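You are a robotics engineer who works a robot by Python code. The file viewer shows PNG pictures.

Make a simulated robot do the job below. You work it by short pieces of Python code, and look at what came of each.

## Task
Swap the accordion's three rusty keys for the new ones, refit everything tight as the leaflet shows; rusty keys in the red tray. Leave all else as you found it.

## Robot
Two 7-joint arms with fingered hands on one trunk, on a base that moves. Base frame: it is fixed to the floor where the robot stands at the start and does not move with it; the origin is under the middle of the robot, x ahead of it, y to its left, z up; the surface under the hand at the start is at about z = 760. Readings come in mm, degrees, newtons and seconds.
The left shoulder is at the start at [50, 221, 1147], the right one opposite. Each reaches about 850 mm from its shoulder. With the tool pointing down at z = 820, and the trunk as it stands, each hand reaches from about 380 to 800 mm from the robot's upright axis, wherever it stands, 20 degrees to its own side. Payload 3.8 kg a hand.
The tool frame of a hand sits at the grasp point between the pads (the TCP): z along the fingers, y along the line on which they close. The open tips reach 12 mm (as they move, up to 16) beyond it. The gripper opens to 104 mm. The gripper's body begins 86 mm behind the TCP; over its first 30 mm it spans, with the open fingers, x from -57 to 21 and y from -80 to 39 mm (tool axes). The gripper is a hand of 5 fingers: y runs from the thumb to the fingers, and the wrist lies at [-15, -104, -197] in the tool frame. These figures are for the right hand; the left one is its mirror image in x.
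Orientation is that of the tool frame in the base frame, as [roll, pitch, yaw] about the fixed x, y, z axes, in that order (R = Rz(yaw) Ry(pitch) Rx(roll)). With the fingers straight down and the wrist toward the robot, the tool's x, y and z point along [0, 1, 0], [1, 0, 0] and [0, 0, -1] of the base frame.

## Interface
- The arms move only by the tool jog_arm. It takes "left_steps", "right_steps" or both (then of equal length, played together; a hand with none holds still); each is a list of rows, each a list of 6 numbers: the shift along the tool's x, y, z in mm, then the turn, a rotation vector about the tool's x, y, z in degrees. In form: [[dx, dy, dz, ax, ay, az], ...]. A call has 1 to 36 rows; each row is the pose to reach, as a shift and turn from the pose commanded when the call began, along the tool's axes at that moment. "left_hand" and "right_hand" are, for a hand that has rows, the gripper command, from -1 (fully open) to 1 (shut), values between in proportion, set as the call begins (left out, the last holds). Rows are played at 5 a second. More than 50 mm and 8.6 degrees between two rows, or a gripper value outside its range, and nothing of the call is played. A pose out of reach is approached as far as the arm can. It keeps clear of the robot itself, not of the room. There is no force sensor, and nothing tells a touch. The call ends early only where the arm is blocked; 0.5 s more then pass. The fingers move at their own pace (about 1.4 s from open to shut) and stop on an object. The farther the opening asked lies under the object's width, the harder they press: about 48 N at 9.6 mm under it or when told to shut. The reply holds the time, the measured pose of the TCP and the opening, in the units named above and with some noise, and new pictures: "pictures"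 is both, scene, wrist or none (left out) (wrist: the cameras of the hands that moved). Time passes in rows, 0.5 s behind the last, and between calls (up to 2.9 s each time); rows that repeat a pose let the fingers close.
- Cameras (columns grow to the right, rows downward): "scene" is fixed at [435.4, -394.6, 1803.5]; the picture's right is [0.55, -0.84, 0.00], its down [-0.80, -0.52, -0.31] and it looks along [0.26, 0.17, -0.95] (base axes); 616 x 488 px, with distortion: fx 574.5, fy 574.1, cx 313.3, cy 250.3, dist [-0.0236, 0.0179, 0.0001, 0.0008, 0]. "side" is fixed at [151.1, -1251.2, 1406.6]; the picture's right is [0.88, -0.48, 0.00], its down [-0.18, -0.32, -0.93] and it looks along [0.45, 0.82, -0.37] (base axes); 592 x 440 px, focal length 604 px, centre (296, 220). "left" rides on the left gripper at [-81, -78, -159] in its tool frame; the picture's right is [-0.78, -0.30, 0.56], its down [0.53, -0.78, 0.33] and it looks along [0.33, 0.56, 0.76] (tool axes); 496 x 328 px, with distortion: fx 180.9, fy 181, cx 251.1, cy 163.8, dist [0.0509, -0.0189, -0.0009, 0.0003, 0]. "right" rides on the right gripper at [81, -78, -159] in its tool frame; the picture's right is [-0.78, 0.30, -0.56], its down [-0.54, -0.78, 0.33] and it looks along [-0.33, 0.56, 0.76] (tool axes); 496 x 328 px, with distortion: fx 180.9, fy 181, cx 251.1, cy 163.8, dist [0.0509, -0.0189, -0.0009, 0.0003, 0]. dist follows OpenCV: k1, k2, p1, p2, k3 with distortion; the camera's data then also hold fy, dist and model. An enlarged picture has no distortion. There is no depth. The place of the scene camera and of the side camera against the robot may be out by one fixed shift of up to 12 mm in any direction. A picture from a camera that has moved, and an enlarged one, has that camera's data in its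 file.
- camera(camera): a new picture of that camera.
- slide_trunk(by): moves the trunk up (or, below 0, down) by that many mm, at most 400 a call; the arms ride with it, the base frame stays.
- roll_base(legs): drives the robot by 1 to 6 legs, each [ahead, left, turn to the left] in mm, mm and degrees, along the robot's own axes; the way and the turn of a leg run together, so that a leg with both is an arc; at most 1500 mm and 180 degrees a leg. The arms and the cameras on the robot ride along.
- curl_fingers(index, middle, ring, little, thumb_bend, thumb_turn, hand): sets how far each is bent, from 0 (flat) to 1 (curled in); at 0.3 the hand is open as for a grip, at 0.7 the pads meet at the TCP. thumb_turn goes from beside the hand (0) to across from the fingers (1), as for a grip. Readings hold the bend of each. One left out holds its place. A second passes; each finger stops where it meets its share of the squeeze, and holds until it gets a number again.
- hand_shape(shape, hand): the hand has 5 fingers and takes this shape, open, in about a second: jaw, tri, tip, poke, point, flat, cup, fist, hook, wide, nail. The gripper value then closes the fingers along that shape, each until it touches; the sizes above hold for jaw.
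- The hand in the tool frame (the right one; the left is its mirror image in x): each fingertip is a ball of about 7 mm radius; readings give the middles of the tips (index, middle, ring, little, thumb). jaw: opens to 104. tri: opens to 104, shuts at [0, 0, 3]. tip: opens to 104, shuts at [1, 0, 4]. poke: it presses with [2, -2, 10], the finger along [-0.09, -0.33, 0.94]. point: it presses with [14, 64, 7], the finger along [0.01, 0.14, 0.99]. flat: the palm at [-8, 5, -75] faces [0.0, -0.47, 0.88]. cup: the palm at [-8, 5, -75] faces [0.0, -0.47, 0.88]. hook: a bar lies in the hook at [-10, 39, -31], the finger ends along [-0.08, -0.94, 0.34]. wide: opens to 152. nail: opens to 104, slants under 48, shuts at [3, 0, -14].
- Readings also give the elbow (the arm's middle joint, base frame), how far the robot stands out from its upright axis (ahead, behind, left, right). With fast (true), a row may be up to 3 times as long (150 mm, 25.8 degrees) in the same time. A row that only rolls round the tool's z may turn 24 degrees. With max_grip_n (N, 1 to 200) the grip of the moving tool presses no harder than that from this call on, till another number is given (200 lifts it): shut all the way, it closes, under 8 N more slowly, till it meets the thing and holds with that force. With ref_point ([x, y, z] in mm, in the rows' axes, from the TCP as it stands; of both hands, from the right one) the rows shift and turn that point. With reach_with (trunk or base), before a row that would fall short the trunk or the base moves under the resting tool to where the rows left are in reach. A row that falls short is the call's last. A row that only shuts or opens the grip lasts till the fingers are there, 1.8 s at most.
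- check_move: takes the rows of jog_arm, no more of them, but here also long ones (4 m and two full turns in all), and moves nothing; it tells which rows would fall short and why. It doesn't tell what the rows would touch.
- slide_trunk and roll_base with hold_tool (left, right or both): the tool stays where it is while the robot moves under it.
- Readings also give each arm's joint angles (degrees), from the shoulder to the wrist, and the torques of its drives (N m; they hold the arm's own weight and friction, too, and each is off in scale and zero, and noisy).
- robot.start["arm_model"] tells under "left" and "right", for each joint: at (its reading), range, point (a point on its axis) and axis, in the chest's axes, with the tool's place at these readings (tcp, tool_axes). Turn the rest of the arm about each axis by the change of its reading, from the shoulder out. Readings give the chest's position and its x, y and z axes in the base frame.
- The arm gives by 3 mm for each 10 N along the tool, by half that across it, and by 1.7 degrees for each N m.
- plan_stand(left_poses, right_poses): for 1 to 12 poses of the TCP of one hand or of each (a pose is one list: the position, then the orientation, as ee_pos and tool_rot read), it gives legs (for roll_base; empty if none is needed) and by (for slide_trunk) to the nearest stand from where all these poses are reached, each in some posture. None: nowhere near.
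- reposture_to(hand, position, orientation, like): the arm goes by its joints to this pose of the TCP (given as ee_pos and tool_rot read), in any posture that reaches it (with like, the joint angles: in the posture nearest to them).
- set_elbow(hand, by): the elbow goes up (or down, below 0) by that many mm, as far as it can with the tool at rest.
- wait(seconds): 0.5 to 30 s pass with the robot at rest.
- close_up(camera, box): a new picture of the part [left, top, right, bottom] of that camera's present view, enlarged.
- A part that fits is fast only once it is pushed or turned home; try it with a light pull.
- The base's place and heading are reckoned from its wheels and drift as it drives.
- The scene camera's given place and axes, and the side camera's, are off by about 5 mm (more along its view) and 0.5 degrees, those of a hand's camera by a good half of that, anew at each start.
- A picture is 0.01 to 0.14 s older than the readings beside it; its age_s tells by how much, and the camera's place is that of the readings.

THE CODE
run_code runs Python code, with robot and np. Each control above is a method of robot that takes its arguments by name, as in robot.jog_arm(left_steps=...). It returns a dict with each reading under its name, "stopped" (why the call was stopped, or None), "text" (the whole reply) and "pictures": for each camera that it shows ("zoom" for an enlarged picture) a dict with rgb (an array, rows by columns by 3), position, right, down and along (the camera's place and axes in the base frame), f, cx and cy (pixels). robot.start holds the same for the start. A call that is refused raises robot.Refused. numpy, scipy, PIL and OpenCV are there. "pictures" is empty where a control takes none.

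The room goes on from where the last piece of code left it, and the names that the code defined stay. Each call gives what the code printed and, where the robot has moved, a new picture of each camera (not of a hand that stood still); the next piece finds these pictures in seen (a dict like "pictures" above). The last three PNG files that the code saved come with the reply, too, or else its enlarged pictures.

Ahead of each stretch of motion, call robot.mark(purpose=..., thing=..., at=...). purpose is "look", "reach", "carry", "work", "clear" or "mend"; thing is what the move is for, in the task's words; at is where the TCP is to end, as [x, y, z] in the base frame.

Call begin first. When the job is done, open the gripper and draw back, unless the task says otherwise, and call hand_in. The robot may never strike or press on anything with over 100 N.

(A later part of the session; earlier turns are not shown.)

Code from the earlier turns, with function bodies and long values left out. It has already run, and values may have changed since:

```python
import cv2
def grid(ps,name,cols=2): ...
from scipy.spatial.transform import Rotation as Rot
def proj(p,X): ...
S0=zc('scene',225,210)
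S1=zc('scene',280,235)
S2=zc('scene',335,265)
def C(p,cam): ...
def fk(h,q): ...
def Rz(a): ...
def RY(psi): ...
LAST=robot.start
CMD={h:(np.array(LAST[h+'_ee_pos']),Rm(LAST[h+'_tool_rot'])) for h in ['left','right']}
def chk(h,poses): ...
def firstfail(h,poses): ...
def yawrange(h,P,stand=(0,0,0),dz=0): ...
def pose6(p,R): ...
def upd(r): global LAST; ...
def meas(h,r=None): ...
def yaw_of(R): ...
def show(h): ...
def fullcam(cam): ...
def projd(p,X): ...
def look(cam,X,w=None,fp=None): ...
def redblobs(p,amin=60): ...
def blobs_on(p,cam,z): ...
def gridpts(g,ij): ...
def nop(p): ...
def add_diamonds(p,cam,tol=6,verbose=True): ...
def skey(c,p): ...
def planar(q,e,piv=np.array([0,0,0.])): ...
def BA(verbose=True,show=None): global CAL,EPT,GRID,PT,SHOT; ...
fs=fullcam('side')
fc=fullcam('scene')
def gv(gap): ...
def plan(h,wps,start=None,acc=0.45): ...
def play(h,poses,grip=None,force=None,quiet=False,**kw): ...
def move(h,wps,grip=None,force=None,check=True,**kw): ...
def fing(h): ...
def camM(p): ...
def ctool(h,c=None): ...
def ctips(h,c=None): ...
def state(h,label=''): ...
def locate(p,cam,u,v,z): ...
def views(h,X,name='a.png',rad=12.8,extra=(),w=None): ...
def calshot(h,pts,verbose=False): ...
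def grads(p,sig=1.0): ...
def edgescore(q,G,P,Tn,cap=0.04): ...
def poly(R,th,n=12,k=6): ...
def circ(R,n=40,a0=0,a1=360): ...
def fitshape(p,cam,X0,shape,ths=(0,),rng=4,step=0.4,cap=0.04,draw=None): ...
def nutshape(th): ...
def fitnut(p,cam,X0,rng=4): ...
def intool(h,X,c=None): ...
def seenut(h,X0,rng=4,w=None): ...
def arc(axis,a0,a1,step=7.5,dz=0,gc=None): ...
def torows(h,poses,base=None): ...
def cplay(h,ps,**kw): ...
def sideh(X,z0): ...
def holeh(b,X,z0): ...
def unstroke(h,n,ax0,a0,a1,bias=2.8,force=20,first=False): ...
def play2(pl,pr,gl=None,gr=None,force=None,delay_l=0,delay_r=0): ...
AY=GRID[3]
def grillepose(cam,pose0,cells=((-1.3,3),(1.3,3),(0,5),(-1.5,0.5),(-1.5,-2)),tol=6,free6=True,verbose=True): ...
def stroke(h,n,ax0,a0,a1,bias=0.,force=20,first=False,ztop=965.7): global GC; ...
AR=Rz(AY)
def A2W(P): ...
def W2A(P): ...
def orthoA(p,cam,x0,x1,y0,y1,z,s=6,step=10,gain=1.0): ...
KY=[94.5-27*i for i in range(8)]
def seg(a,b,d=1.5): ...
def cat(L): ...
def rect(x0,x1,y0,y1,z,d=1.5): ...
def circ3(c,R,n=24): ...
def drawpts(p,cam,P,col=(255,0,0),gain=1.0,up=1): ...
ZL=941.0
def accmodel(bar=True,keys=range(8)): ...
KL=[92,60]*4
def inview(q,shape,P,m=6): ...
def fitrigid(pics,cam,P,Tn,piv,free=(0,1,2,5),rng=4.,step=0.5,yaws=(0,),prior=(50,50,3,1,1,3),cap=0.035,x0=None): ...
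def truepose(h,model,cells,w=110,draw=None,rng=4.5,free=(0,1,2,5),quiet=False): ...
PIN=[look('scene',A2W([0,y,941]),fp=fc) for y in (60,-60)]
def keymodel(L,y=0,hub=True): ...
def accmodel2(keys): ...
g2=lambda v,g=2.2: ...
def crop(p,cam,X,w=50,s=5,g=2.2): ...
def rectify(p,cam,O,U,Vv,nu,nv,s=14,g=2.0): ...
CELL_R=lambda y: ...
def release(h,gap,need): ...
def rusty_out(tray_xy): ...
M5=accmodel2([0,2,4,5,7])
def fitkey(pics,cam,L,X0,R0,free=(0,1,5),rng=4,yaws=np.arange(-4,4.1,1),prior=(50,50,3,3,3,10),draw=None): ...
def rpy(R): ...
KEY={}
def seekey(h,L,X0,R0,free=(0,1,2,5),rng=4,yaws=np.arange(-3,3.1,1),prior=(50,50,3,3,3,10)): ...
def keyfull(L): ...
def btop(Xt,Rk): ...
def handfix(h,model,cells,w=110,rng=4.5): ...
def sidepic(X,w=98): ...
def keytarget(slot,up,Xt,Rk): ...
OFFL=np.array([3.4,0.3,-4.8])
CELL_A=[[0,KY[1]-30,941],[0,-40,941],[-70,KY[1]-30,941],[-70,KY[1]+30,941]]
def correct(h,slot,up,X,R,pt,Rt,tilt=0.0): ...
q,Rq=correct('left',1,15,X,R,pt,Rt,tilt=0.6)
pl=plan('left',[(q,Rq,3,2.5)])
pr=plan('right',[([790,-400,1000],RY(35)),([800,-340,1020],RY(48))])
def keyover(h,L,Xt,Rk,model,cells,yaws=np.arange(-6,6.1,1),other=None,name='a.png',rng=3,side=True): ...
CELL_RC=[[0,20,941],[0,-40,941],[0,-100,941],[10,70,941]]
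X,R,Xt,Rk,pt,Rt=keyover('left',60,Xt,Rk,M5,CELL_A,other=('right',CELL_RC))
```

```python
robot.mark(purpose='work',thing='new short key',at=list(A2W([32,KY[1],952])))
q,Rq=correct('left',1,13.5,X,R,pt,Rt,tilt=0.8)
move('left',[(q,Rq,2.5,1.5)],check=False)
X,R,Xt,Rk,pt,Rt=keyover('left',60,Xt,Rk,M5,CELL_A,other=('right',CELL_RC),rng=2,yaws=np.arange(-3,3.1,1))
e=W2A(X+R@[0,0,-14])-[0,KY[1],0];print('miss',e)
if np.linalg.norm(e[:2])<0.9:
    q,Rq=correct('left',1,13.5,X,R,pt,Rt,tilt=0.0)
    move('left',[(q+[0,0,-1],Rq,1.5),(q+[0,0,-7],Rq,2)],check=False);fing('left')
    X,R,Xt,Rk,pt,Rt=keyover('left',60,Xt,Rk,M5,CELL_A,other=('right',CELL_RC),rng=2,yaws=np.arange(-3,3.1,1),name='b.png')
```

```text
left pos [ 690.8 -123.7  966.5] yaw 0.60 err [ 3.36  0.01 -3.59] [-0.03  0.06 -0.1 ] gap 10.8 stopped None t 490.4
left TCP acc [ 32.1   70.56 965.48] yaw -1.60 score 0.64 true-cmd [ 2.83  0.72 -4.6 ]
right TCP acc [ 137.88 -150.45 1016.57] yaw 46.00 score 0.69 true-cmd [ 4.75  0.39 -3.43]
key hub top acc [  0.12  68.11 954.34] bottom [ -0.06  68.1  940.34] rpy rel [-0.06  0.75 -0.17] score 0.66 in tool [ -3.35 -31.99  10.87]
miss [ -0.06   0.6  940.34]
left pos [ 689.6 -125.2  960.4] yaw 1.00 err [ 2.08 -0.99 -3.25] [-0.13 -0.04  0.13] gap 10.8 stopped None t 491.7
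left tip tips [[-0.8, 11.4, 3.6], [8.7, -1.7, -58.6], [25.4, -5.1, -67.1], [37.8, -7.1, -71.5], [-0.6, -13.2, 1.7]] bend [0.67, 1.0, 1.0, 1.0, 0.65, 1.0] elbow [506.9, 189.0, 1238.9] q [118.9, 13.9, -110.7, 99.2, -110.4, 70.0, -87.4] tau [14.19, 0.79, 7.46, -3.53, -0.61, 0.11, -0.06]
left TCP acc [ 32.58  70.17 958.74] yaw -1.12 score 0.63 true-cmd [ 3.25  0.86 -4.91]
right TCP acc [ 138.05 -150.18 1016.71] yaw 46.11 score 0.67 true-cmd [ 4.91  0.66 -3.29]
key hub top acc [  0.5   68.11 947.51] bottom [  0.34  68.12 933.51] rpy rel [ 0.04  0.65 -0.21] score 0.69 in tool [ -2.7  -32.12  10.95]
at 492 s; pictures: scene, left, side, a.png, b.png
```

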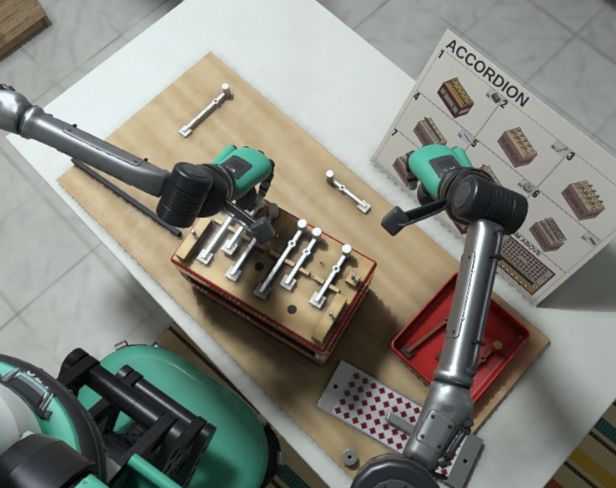

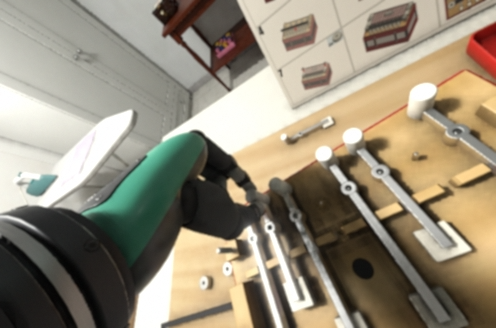

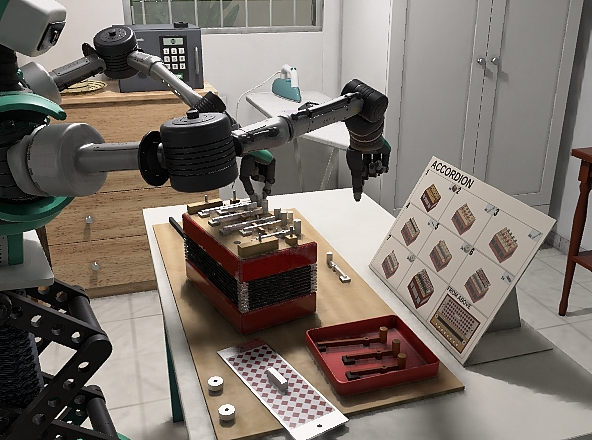

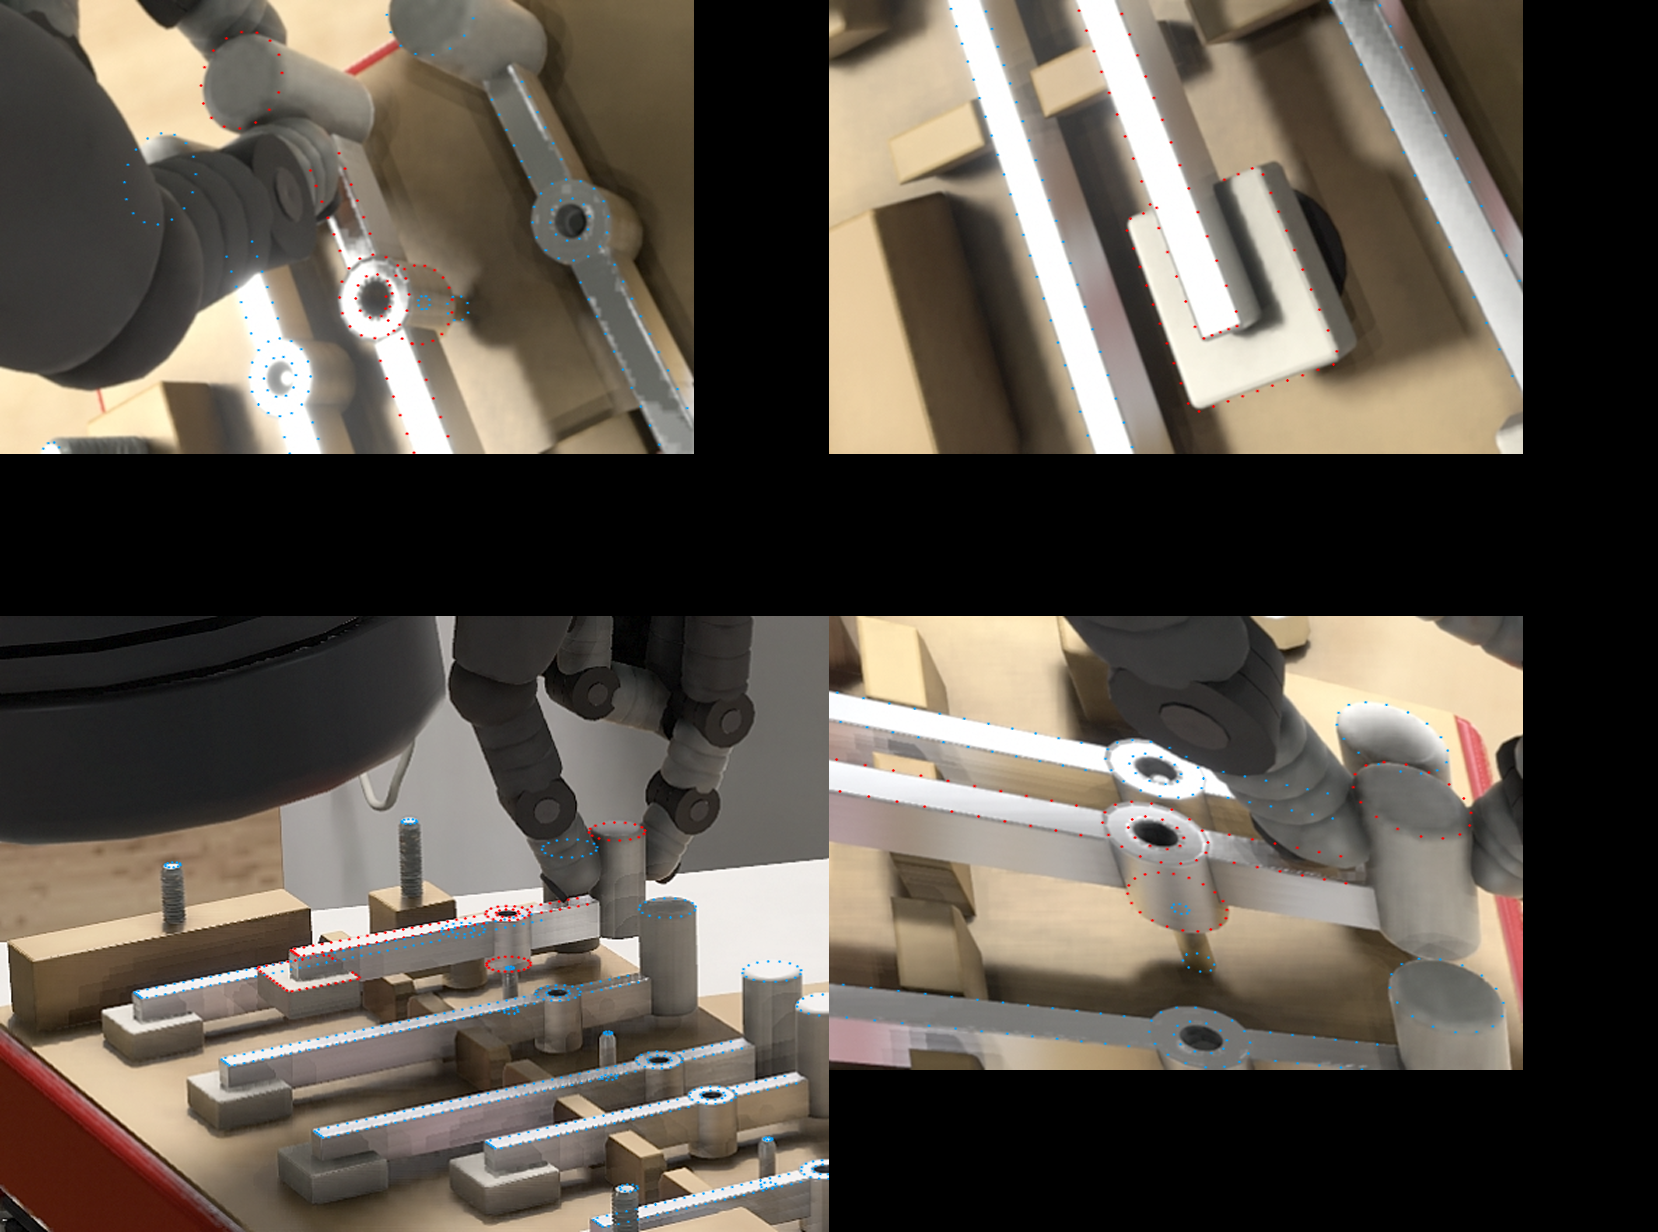

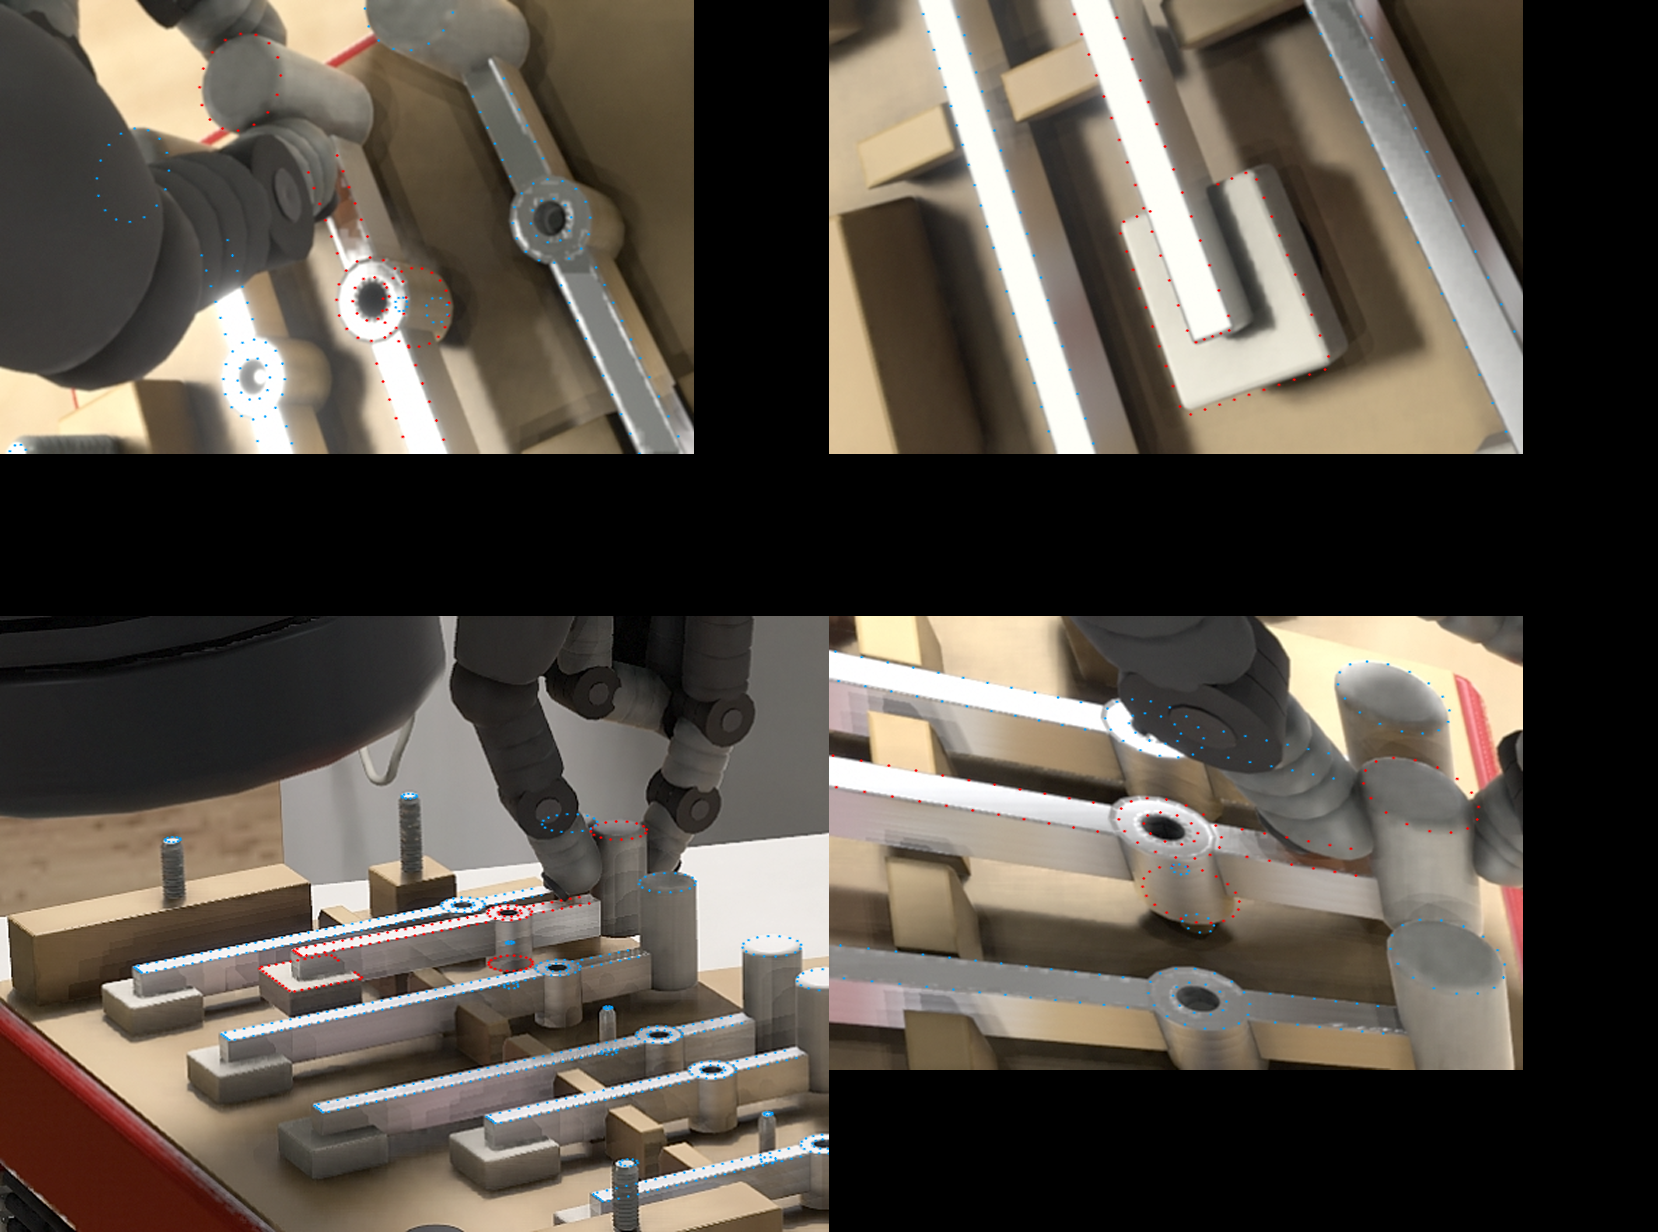

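```python
p,Rc=CMD['left'];move('left',[(p+[-0.4,-0.5,-8.6],Rc,2.2)],check=False);fing('left')
X,R,Xt,Rk,pt,Rt=keyover('left',60,Xt,Rk,M5,CELL_A,other=('right',CELL_RC),rng=2,yaws=np.arange(-3,3.1,1))
```

```text
left pos [ 690.9 -124.9  954. ] yaw 1.00 err [ 3.78 -0.19 -1.05] [-0.23 -0.04  0.13] gap 10.2 stopped None t 493.4
left tip tips [[-0.8, 11.4, 3.6], [8.7, -1.7, -58.6], [25.4, -5.1, -67.1], [37.8, -7.1, -71.5], [-1.4, -12.1, 2.4]] bend [0.66, 1.0, 1.0, 1.0, 0.65, 1.0] elbow [507.0, 193.1, 1234.4] q [118.3, 13.6, -111.1, 99.0, -111.1, 69.6, -86.8] tau [12.74, 1.25, 6.38, -2.76, -0.17, 0.14, -0.16]
left TCP acc [ 32.12  69.66 952.1 ] yaw -1.07 score 0.62 true-cmd [ 3.22  0.83 -2.95]
right TCP acc [ 137.42 -150.47 1017.06] yaw 46.03 score 0.66 true-cmd [ 4.29  0.35 -2.94]
key hub top acc [  0.37  67.72 941.57] bottom [ -0.07  67.64 927.58] rpy rel [-0.37  1.82 -0.52] score 0.69 in tool [ -2.52 -31.78  10.32]
at 493 s; pictures: scene, left, side, a.png
```

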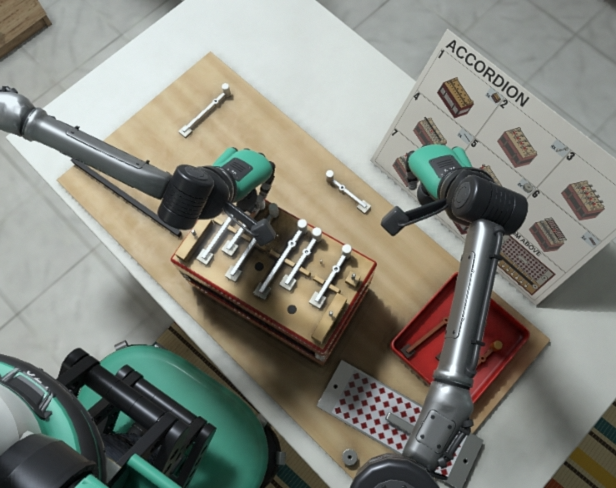

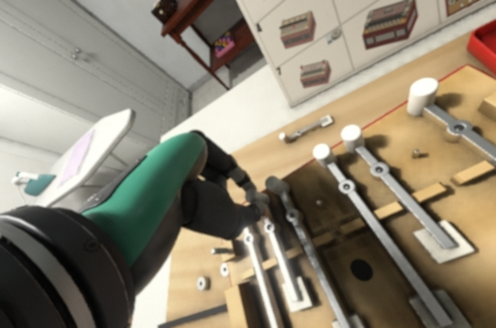

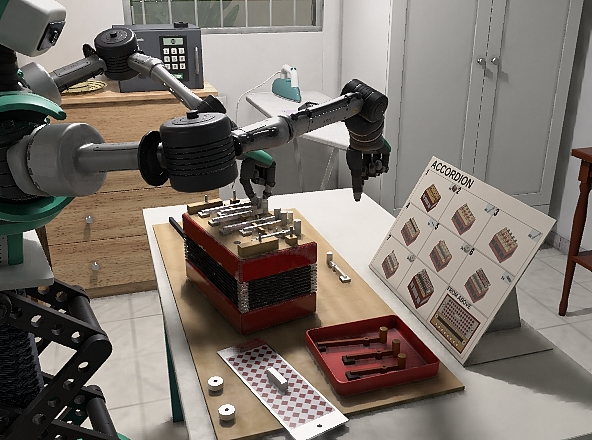

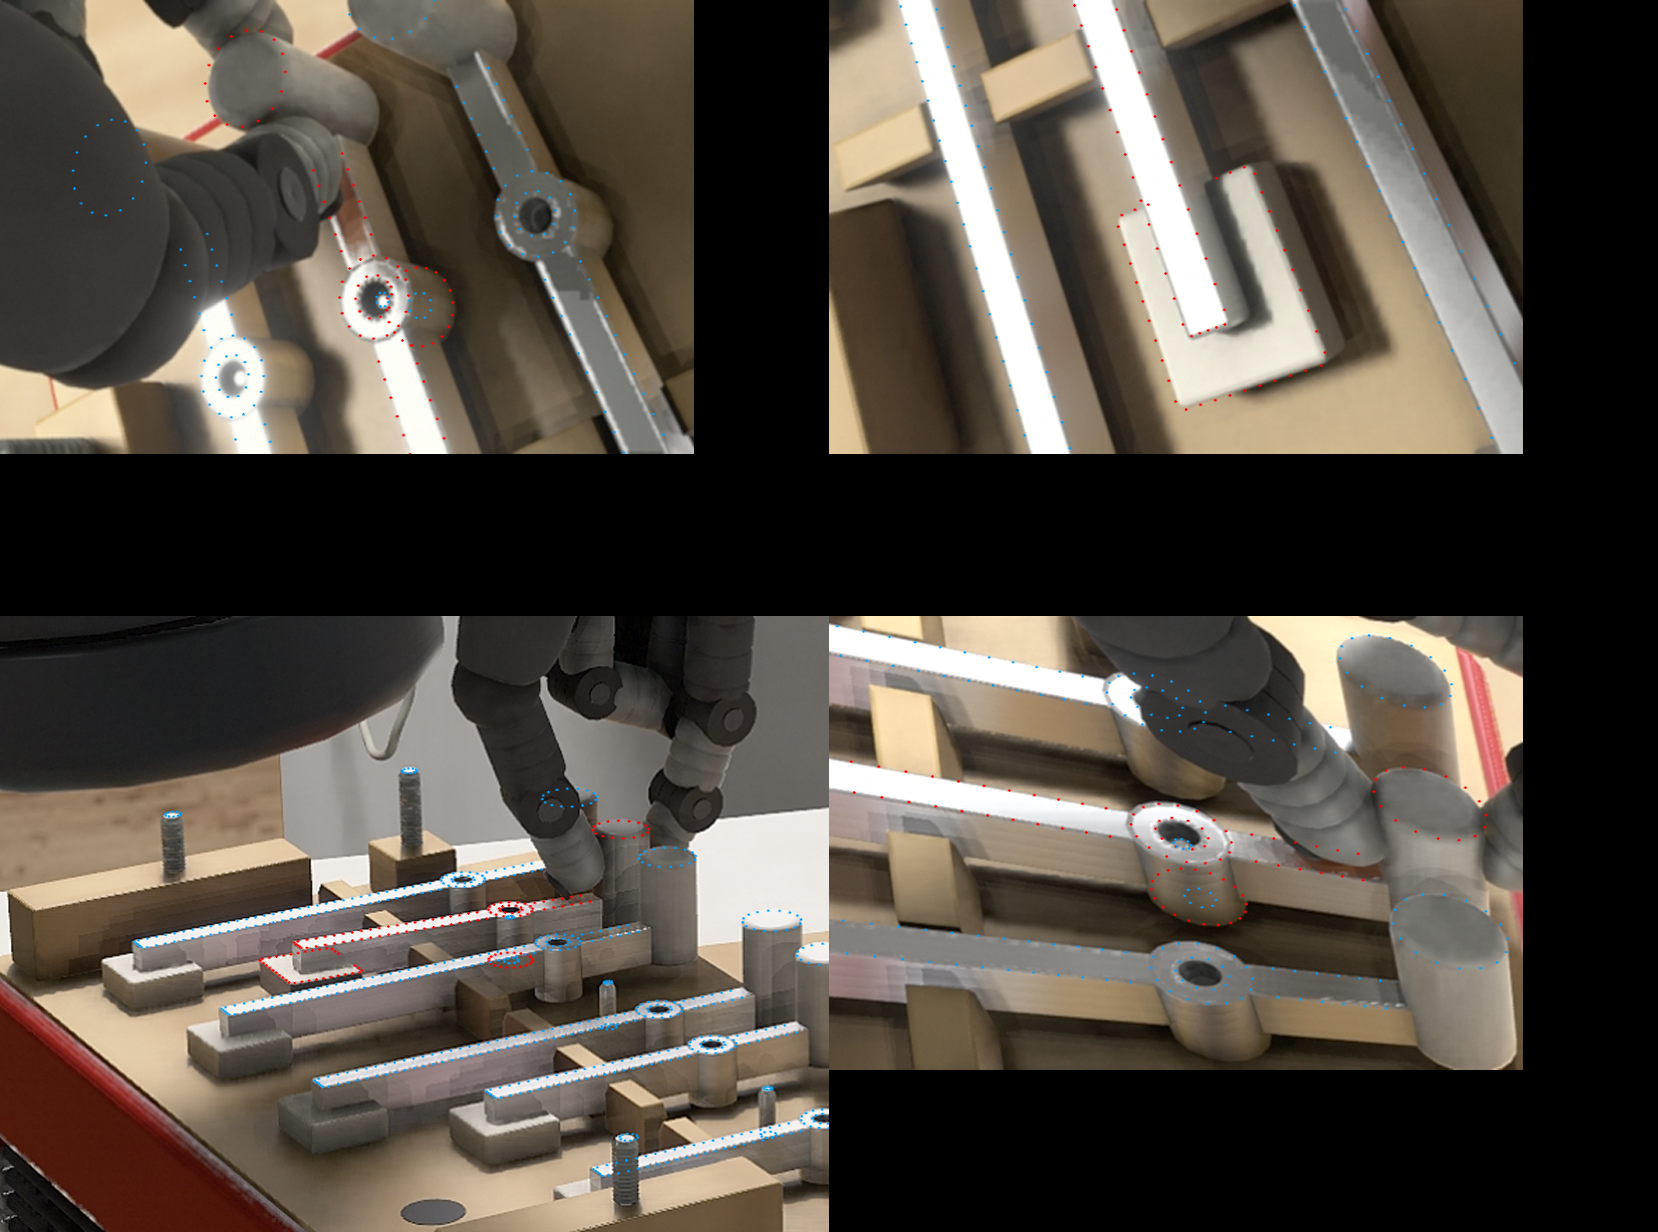

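```python
robot.mark(purpose='clear',thing='new short key',at=[800,60,1010])
p,Rc=CMD['left'];play('left',[(p+[0,0,2.6],Rc)],quiet=True)
release('left',25,36)
p,Rc=CMD['left'];XB,RB,_=KEY['B'];bB=XB+RB@[32,0,15];psiB=rpy(RB)[2]
move('left',[(p+[0,0,20],Rc,8),(p+[5,10,55],Rc,20),([800,60,1005],RY(-4),40),([860,115,900],RY(psiB),40)]);fing('left')
def seated(slot,name=None):
    L=KL[slot];X0=A2W([0,KY[slot],ZL+.4]);s_=look('scene',X0+AR@[-L/2+15,0,0],fp=fc,w=102);s_['cam']='scene'
    ps=[s_,sidepic(X0+AR@[-25,0,0])];P,Tn=keyfull(L);Pw=X0+P@AR.T
    x,s,fn,Rr=fitrigid(ps,'id',Pw,Tn@AR.T,X0.copy(),free=(0,1,2,3,4,5),prior=(5,5,5,3,4,10),x0=np.zeros(6))
    print('key',slot+1,'off its seat by',x,'score %.2f'%s)
    return [drawpts(p,p['cam'],fn(Pw),up=1.2) for p in ps]
grid(seated(1)+seated(5),'a.png')
XC,RC,_=KEY['C'];bC=XC+RC@[32,0,15]
for psi in [40,45,50,55,60,65,70]:
    print(psi,firstfail('right',[(bC+[-10,-30,200],RY(psi)),(bC+[-4,0,100],RY(psi)),(bC+[-4,0,2],RY(psi))]))
```

```text
released: tips apart 40.8 t 496.6
left pos [862.2 113.4 898. ] yaw -8.40 err [ 2.2 -1.6 -2. ] [-0.01 -0.1   0.13] gap 27.7 stopped None t 500.0
left tip tips [[-0.3, 20.1, 4.8], [7.7, -3.5, -48.3], [25.0, -6.9, -56.8], [35.5, -8.1, -62.7], [-0.1, -20.7, 2.1]] bend [0.6, 0.93, 0.95, 0.96, 0.59, 1.0] elbow [490.1, 293.0, 1164.5] q [103.8, 34.3, -111.3, 69.1, -99.5, 42.9, -144.6] tau [16.82, -1.09, 7.42, -2.12, -0.08, -0.43, -0.12]
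key 2 off its seat by [ 0.82  0.28 -0.06  0.55 -0.06 -0.68] score 0.84
key 6 off its seat by [ 0.07  0.06  0.2  -0.09 -0.1   0.18] score 0.89
40 (None, '')
45 (None, '')
50 (None, '')
55 (None, '')
60 (None, '')
65 (None, '')
70 (None, '')
at 500 s; pictures: scene, left, side, a.png
```

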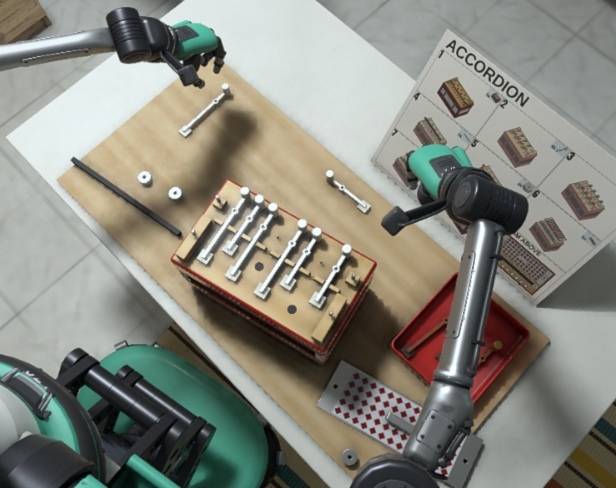

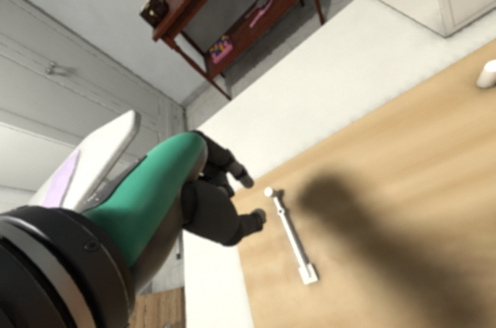

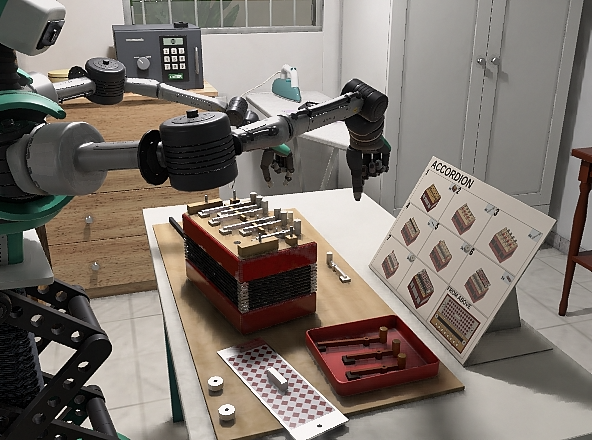

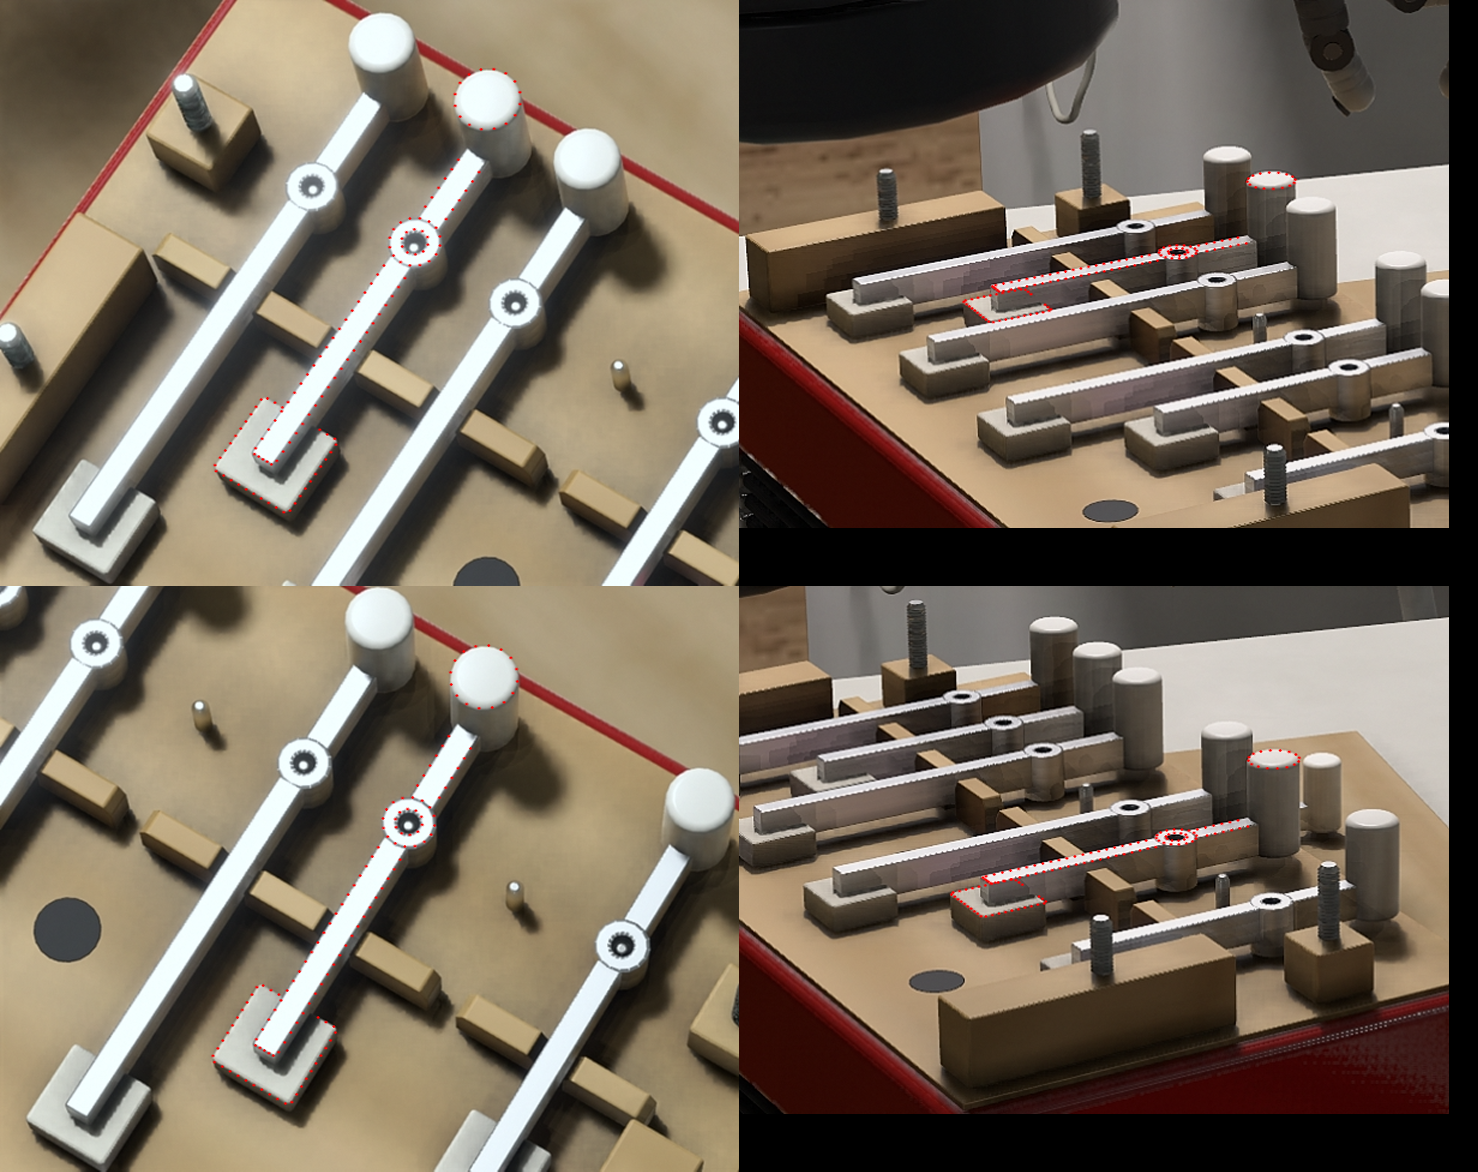

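```python
def keyoff(pics,slot):
    L=KL[slot];X0=A2W([0,KY[slot],ZL+.4]);P,Tn=keyfull(L);Pw=X0+P@AR.T
    x,s,fn,Rr=fitrigid(pics,'scene',Pw,Tn@AR.T,X0.copy(),free=(0,1,5),x0=np.zeros(6));return np.r_[(AR.T@x[:3])[:2],x[5],s]
NOW=[look('scene',A2W([x,y,941]),fp=fc) for x,y in [(-5,60),(-5,-60),(-60,60),(-60,-60)]]
for i in range(8):
    print(i+1,'start',keyoff([S0,S1,S2],i),'bar off',keyoff(PIN,i),'now',keyoff(NOW,i) if i not in(3,6) else '')
grid([crop(NOW[0],'scene',A2W([0,KY[i],941]),30,8,1) for i in (0,1,2)]+[crop(NOW[1],'scene',A2W([0,KY[i],941]),30,8,1) for i in (4,5,7)],'a.png',3)
```

```text
1 start [ 0.57  0.49 -0.1   0.31] bar off [0.18 0.37 0.07 0.75] now [0.28 0.37 0.11 0.79]
2 start [ 0.57  0.48 -0.18  0.25] bar off [ 0.25  0.24 -0.01  0.71] now [ 0.83  0.17 -0.76  0.8 ]
3 start [0.54 0.31 0.22 0.32] bar off [-0.25  0.26  0.04  0.83] now [0.25 0.27 0.11 0.83]
4 start [ 0.43  0.35 -0.29  0.24] bar off [0.17 0.26 0.05 0.71] now 
5 start [0.51 0.21 0.4  0.4 ] bar off [ 0.17 -0.04 -0.17  0.88] now [ 0.18 -0.04 -0.12  0.86]
6 start [0.46 0.17 0.29 0.38] bar off [0.15 0.03 0.14 0.89] now [0.2  0.08 0.2  0.88]
7 start [0.46 0.03 0.71 0.3 ] bar off [-0.02 -0.    0.01  0.71] now 
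8 start [ 0.46 -0.05  0.6   0.33] bar off [ 0.1  -0.03  0.17  0.9 ] now [ 0.12 -0.02  0.12  0.89]
at 500 s; pictures: a.png
```

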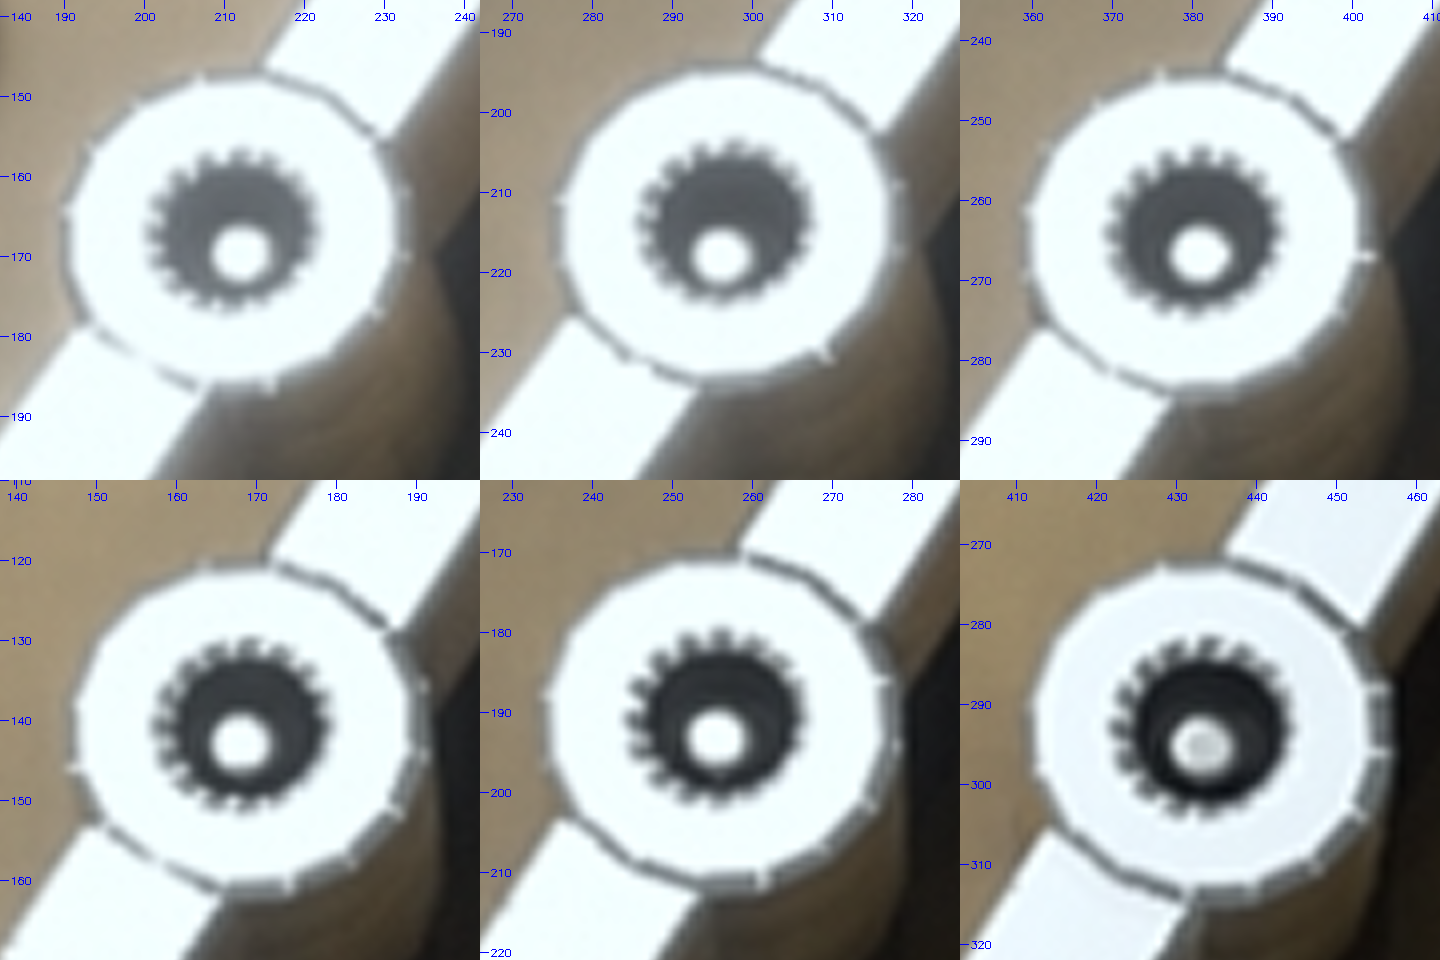

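```python
psiC=66.;OFFR=np.array([4.0,0,-2.5])
robot.mark(purpose='reach',thing='new short key',at=list(bC))
move('right',[(bC-OFFR+[-5,-25,190],RY(psiC-4),36),(bC-OFFR+[0,0,110],RY(psiC),30),(bC-OFFR+[0,0,30],RY(psiC),24)]);fing('right');state('right')
pc,Rc=ctool('right');wr=pc+Rc@[-15,-104,-197];el=np.array(LAST['right_elbow'])
print('wrist',wr,'forearm z at x=700',wr[2]+(el[2]-wr[2])*(wr[0]-700)/(wr[0]-el[0]),'chest',LAST['chest position'])
X,R,Xt,Rk,ims=seekey('right',60,XC,RC,rng=5)
grid(ims,'a.png')
```

```text
right pos [ 856.6 -159.   826.3] yaw 65.40 err [ 1.88 -1.95 -1.5 ] [-0.21 -0.46 -0.6 ] gap 28.0 stopped None t 502.9
right tip tips [[-0.6, 19.8, 4.0], [-8.0, -3.1, -47.3], [-24.3, -6.7, -56.0], [-36.4, -7.8, -62.3], [0.1, -21.2, 2.9]] bend [0.59, 0.93, 0.95, 0.96, 0.59, 1.0] elbow [515.9, -308.8, 1085.6] q [85.7, 9.1, -90.8, 23.2, 121.2, -57.6, -64.3] tau [18.26, 0.08, 3.04, 0.23, 0.43, 0.32, 0.08]
 cam-TCP [ 855.62 -157.57  825.59] yaw 65.48 | cam-cmd [ 0.9  -0.51 -2.21] [-0.13 -0.54 -0.52] | read-cmd [ 1.88 -1.95 -1.5 ] gap 28.0
wrist [ 824.26 -257.95 1022.54] forearm z at x=700 1047.95134977017 chest [178.8, -71.2, 1154.7]
right key hub [ 851.29 -189.75  780.21] rpy [ 0.    0.   81.53] score 0.55 | in tool: hub [ -8.98 -31.16  45.41] button top [-0.31 -0.37 27.38] rel rpy [ 0.55 -0.05 16.05]
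at 503 s; pictures: scene, right, side, a.png
```

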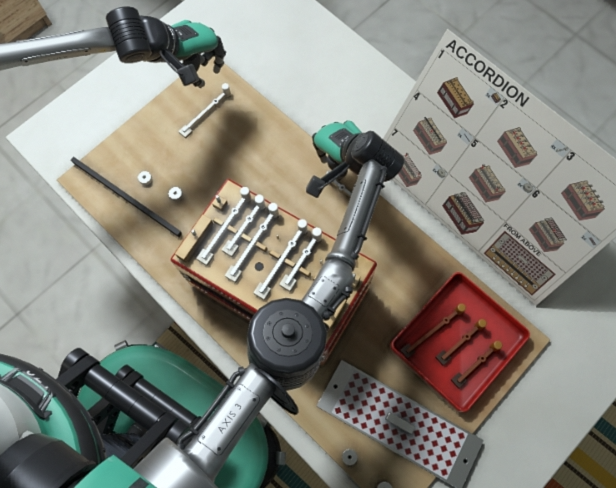

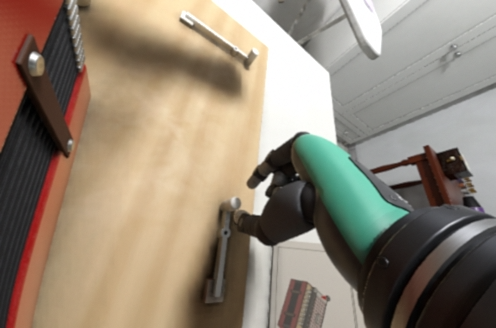

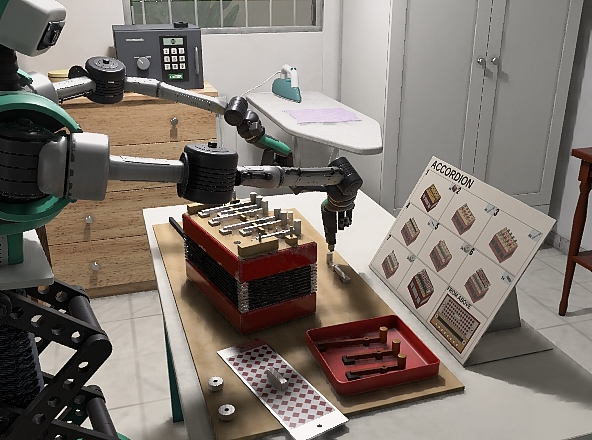

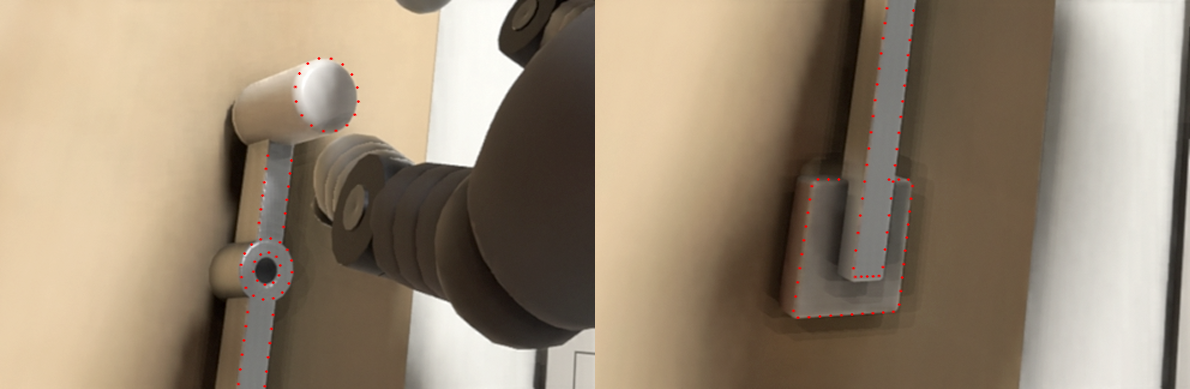

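```python
p,Rc=CMD['right'];d=btop(Xt,Rk)-[0.3,-0.3,-3];q=p+Rc@d;Rq=RY(62)
move('right',[(q+[0,0,10],Rq,9),(q,Rq,5)]);fing('right')
X,R,Xt,Rk,ims=seekey('right',60,X,R,rng=4);d=btop(Xt,Rk)-[0.3,-0.3,-3];print('resid',d)
if abs(d[0])>0.7 or abs(d[1])>1.5 or abs(d[2])>2:
    play('right',[(q+Rq@(d*[1,1,.6]),Rq)],quiet=True)
    X,R,Xt,Rk,ims=seekey('right',60,X,R,rng=3);d=btop(Xt,Rk)-[0.3,-0.3,-3];print('resid',d)
if np.linalg.norm(d[:2])<2:
    play('right',[CMD['right']],grip=1.0,force=16,quiet=True);fing('right')
    robot.mark(purpose='carry',thing='new short key',at=list(A2W([32,KY[3],956.5])))
    p,Rc=CMD['right'];move('right',[(p+[0,0,12],Rc,5),(p+[0,0,45],Rc,15)]);fing('right')
    X,R,Xt,Rk,ims2=seekey('right',60,X+[0,0,45],R,free=(0,1,2,3,4,5),yaws=np.arange(-10,10.1,1))
    grid(ims+ims2+[look('side',X,fp=fs)],'a.png',2)
```

```text
right pos [ 855.7 -158.7  796. ] yaw 61.80 err [ 0.45 -1.33 -1.42] [-0.02 -0.67 -0.2 ] gap 28.0 stopped None t 505.0
right tip tips [[-0.6, 19.8, 4.0], [-8.0, -3.1, -47.3], [-24.3, -6.7, -56.0], [-36.4, -7.8, -62.3], [0.1, -21.2, 2.9]] bend [0.59, 0.93, 0.95, 0.96, 0.59, 1.0] elbow [518.2, -306.3, 1067.7] q [82.6, 8.1, -90.1, 21.6, 120.0, -53.4, -63.1] tau [17.46, -0.72, 3.1, 0.09, 0.44, 0.35, 0.0]
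right key hub [ 850.99 -190.39  780.39] rpy [ 0.    0.   81.55] score 0.43 | in tool: hub [-10.85 -30.66  14.23] button top [-0.2 -0.5 -3.8] rel rpy [ 0.7  -0.07 19.84]
resid [-0.5 -0.2 -0.8]
right tip tips [[4.5, 10.9, 3.7], [-7.3, -2.5, -53.4], [-25.2, -6.6, -61.5], [-35.6, -7.6, -66.8], [-4.9, -11.5, 1.8]] bend [0.68, 0.97, 0.99, 1.0, 0.65, 1.0] elbow [518.2, -306.3, 1067.7] q [82.6, 8.1, -90.1, 21.6, 120.0, -53.4, -63.1] tau [17.76, -0.16, 3.02, 0.0, 0.46, 0.31, 0.03]
right pos [ 856.5 -158.7  839.9] yaw 61.80 err [ 1.25 -1.33 -2.52] [ 0.18 -0.09 -0.2 ] gap 10.9 stopped None t 509.0
right tip tips [[1.4, 10.9, 4.0], [-8.2, -1.6, -58.3], [-24.6, -4.7, -65.6], [-37.3, -5.0, -70.4], [0.9, -13.2, 2.5]] bend [0.67, 1.0, 1.0, 1.0, 0.65, 1.0] elbow [521.0, -332.2, 1090.2] q [86.8, 13.5, -90.5, 32.0, 117.2, -54.9, -55.3] tau [18.04, 0.26, 4.07, -0.05, 0.46, 0.37, -0.01]
right key hub [ 853.37 -189.05  824.89] rpy [ 1.47 -0.41 86.84] score 0.38 | in tool: hub [-11.42 -29.63  13.78] button top [ 1.59 -0.47 -4.35] rel rpy [ 1.67 -0.24 25.  ]
at 509 s; pictures: scene, right, side, a.png
```

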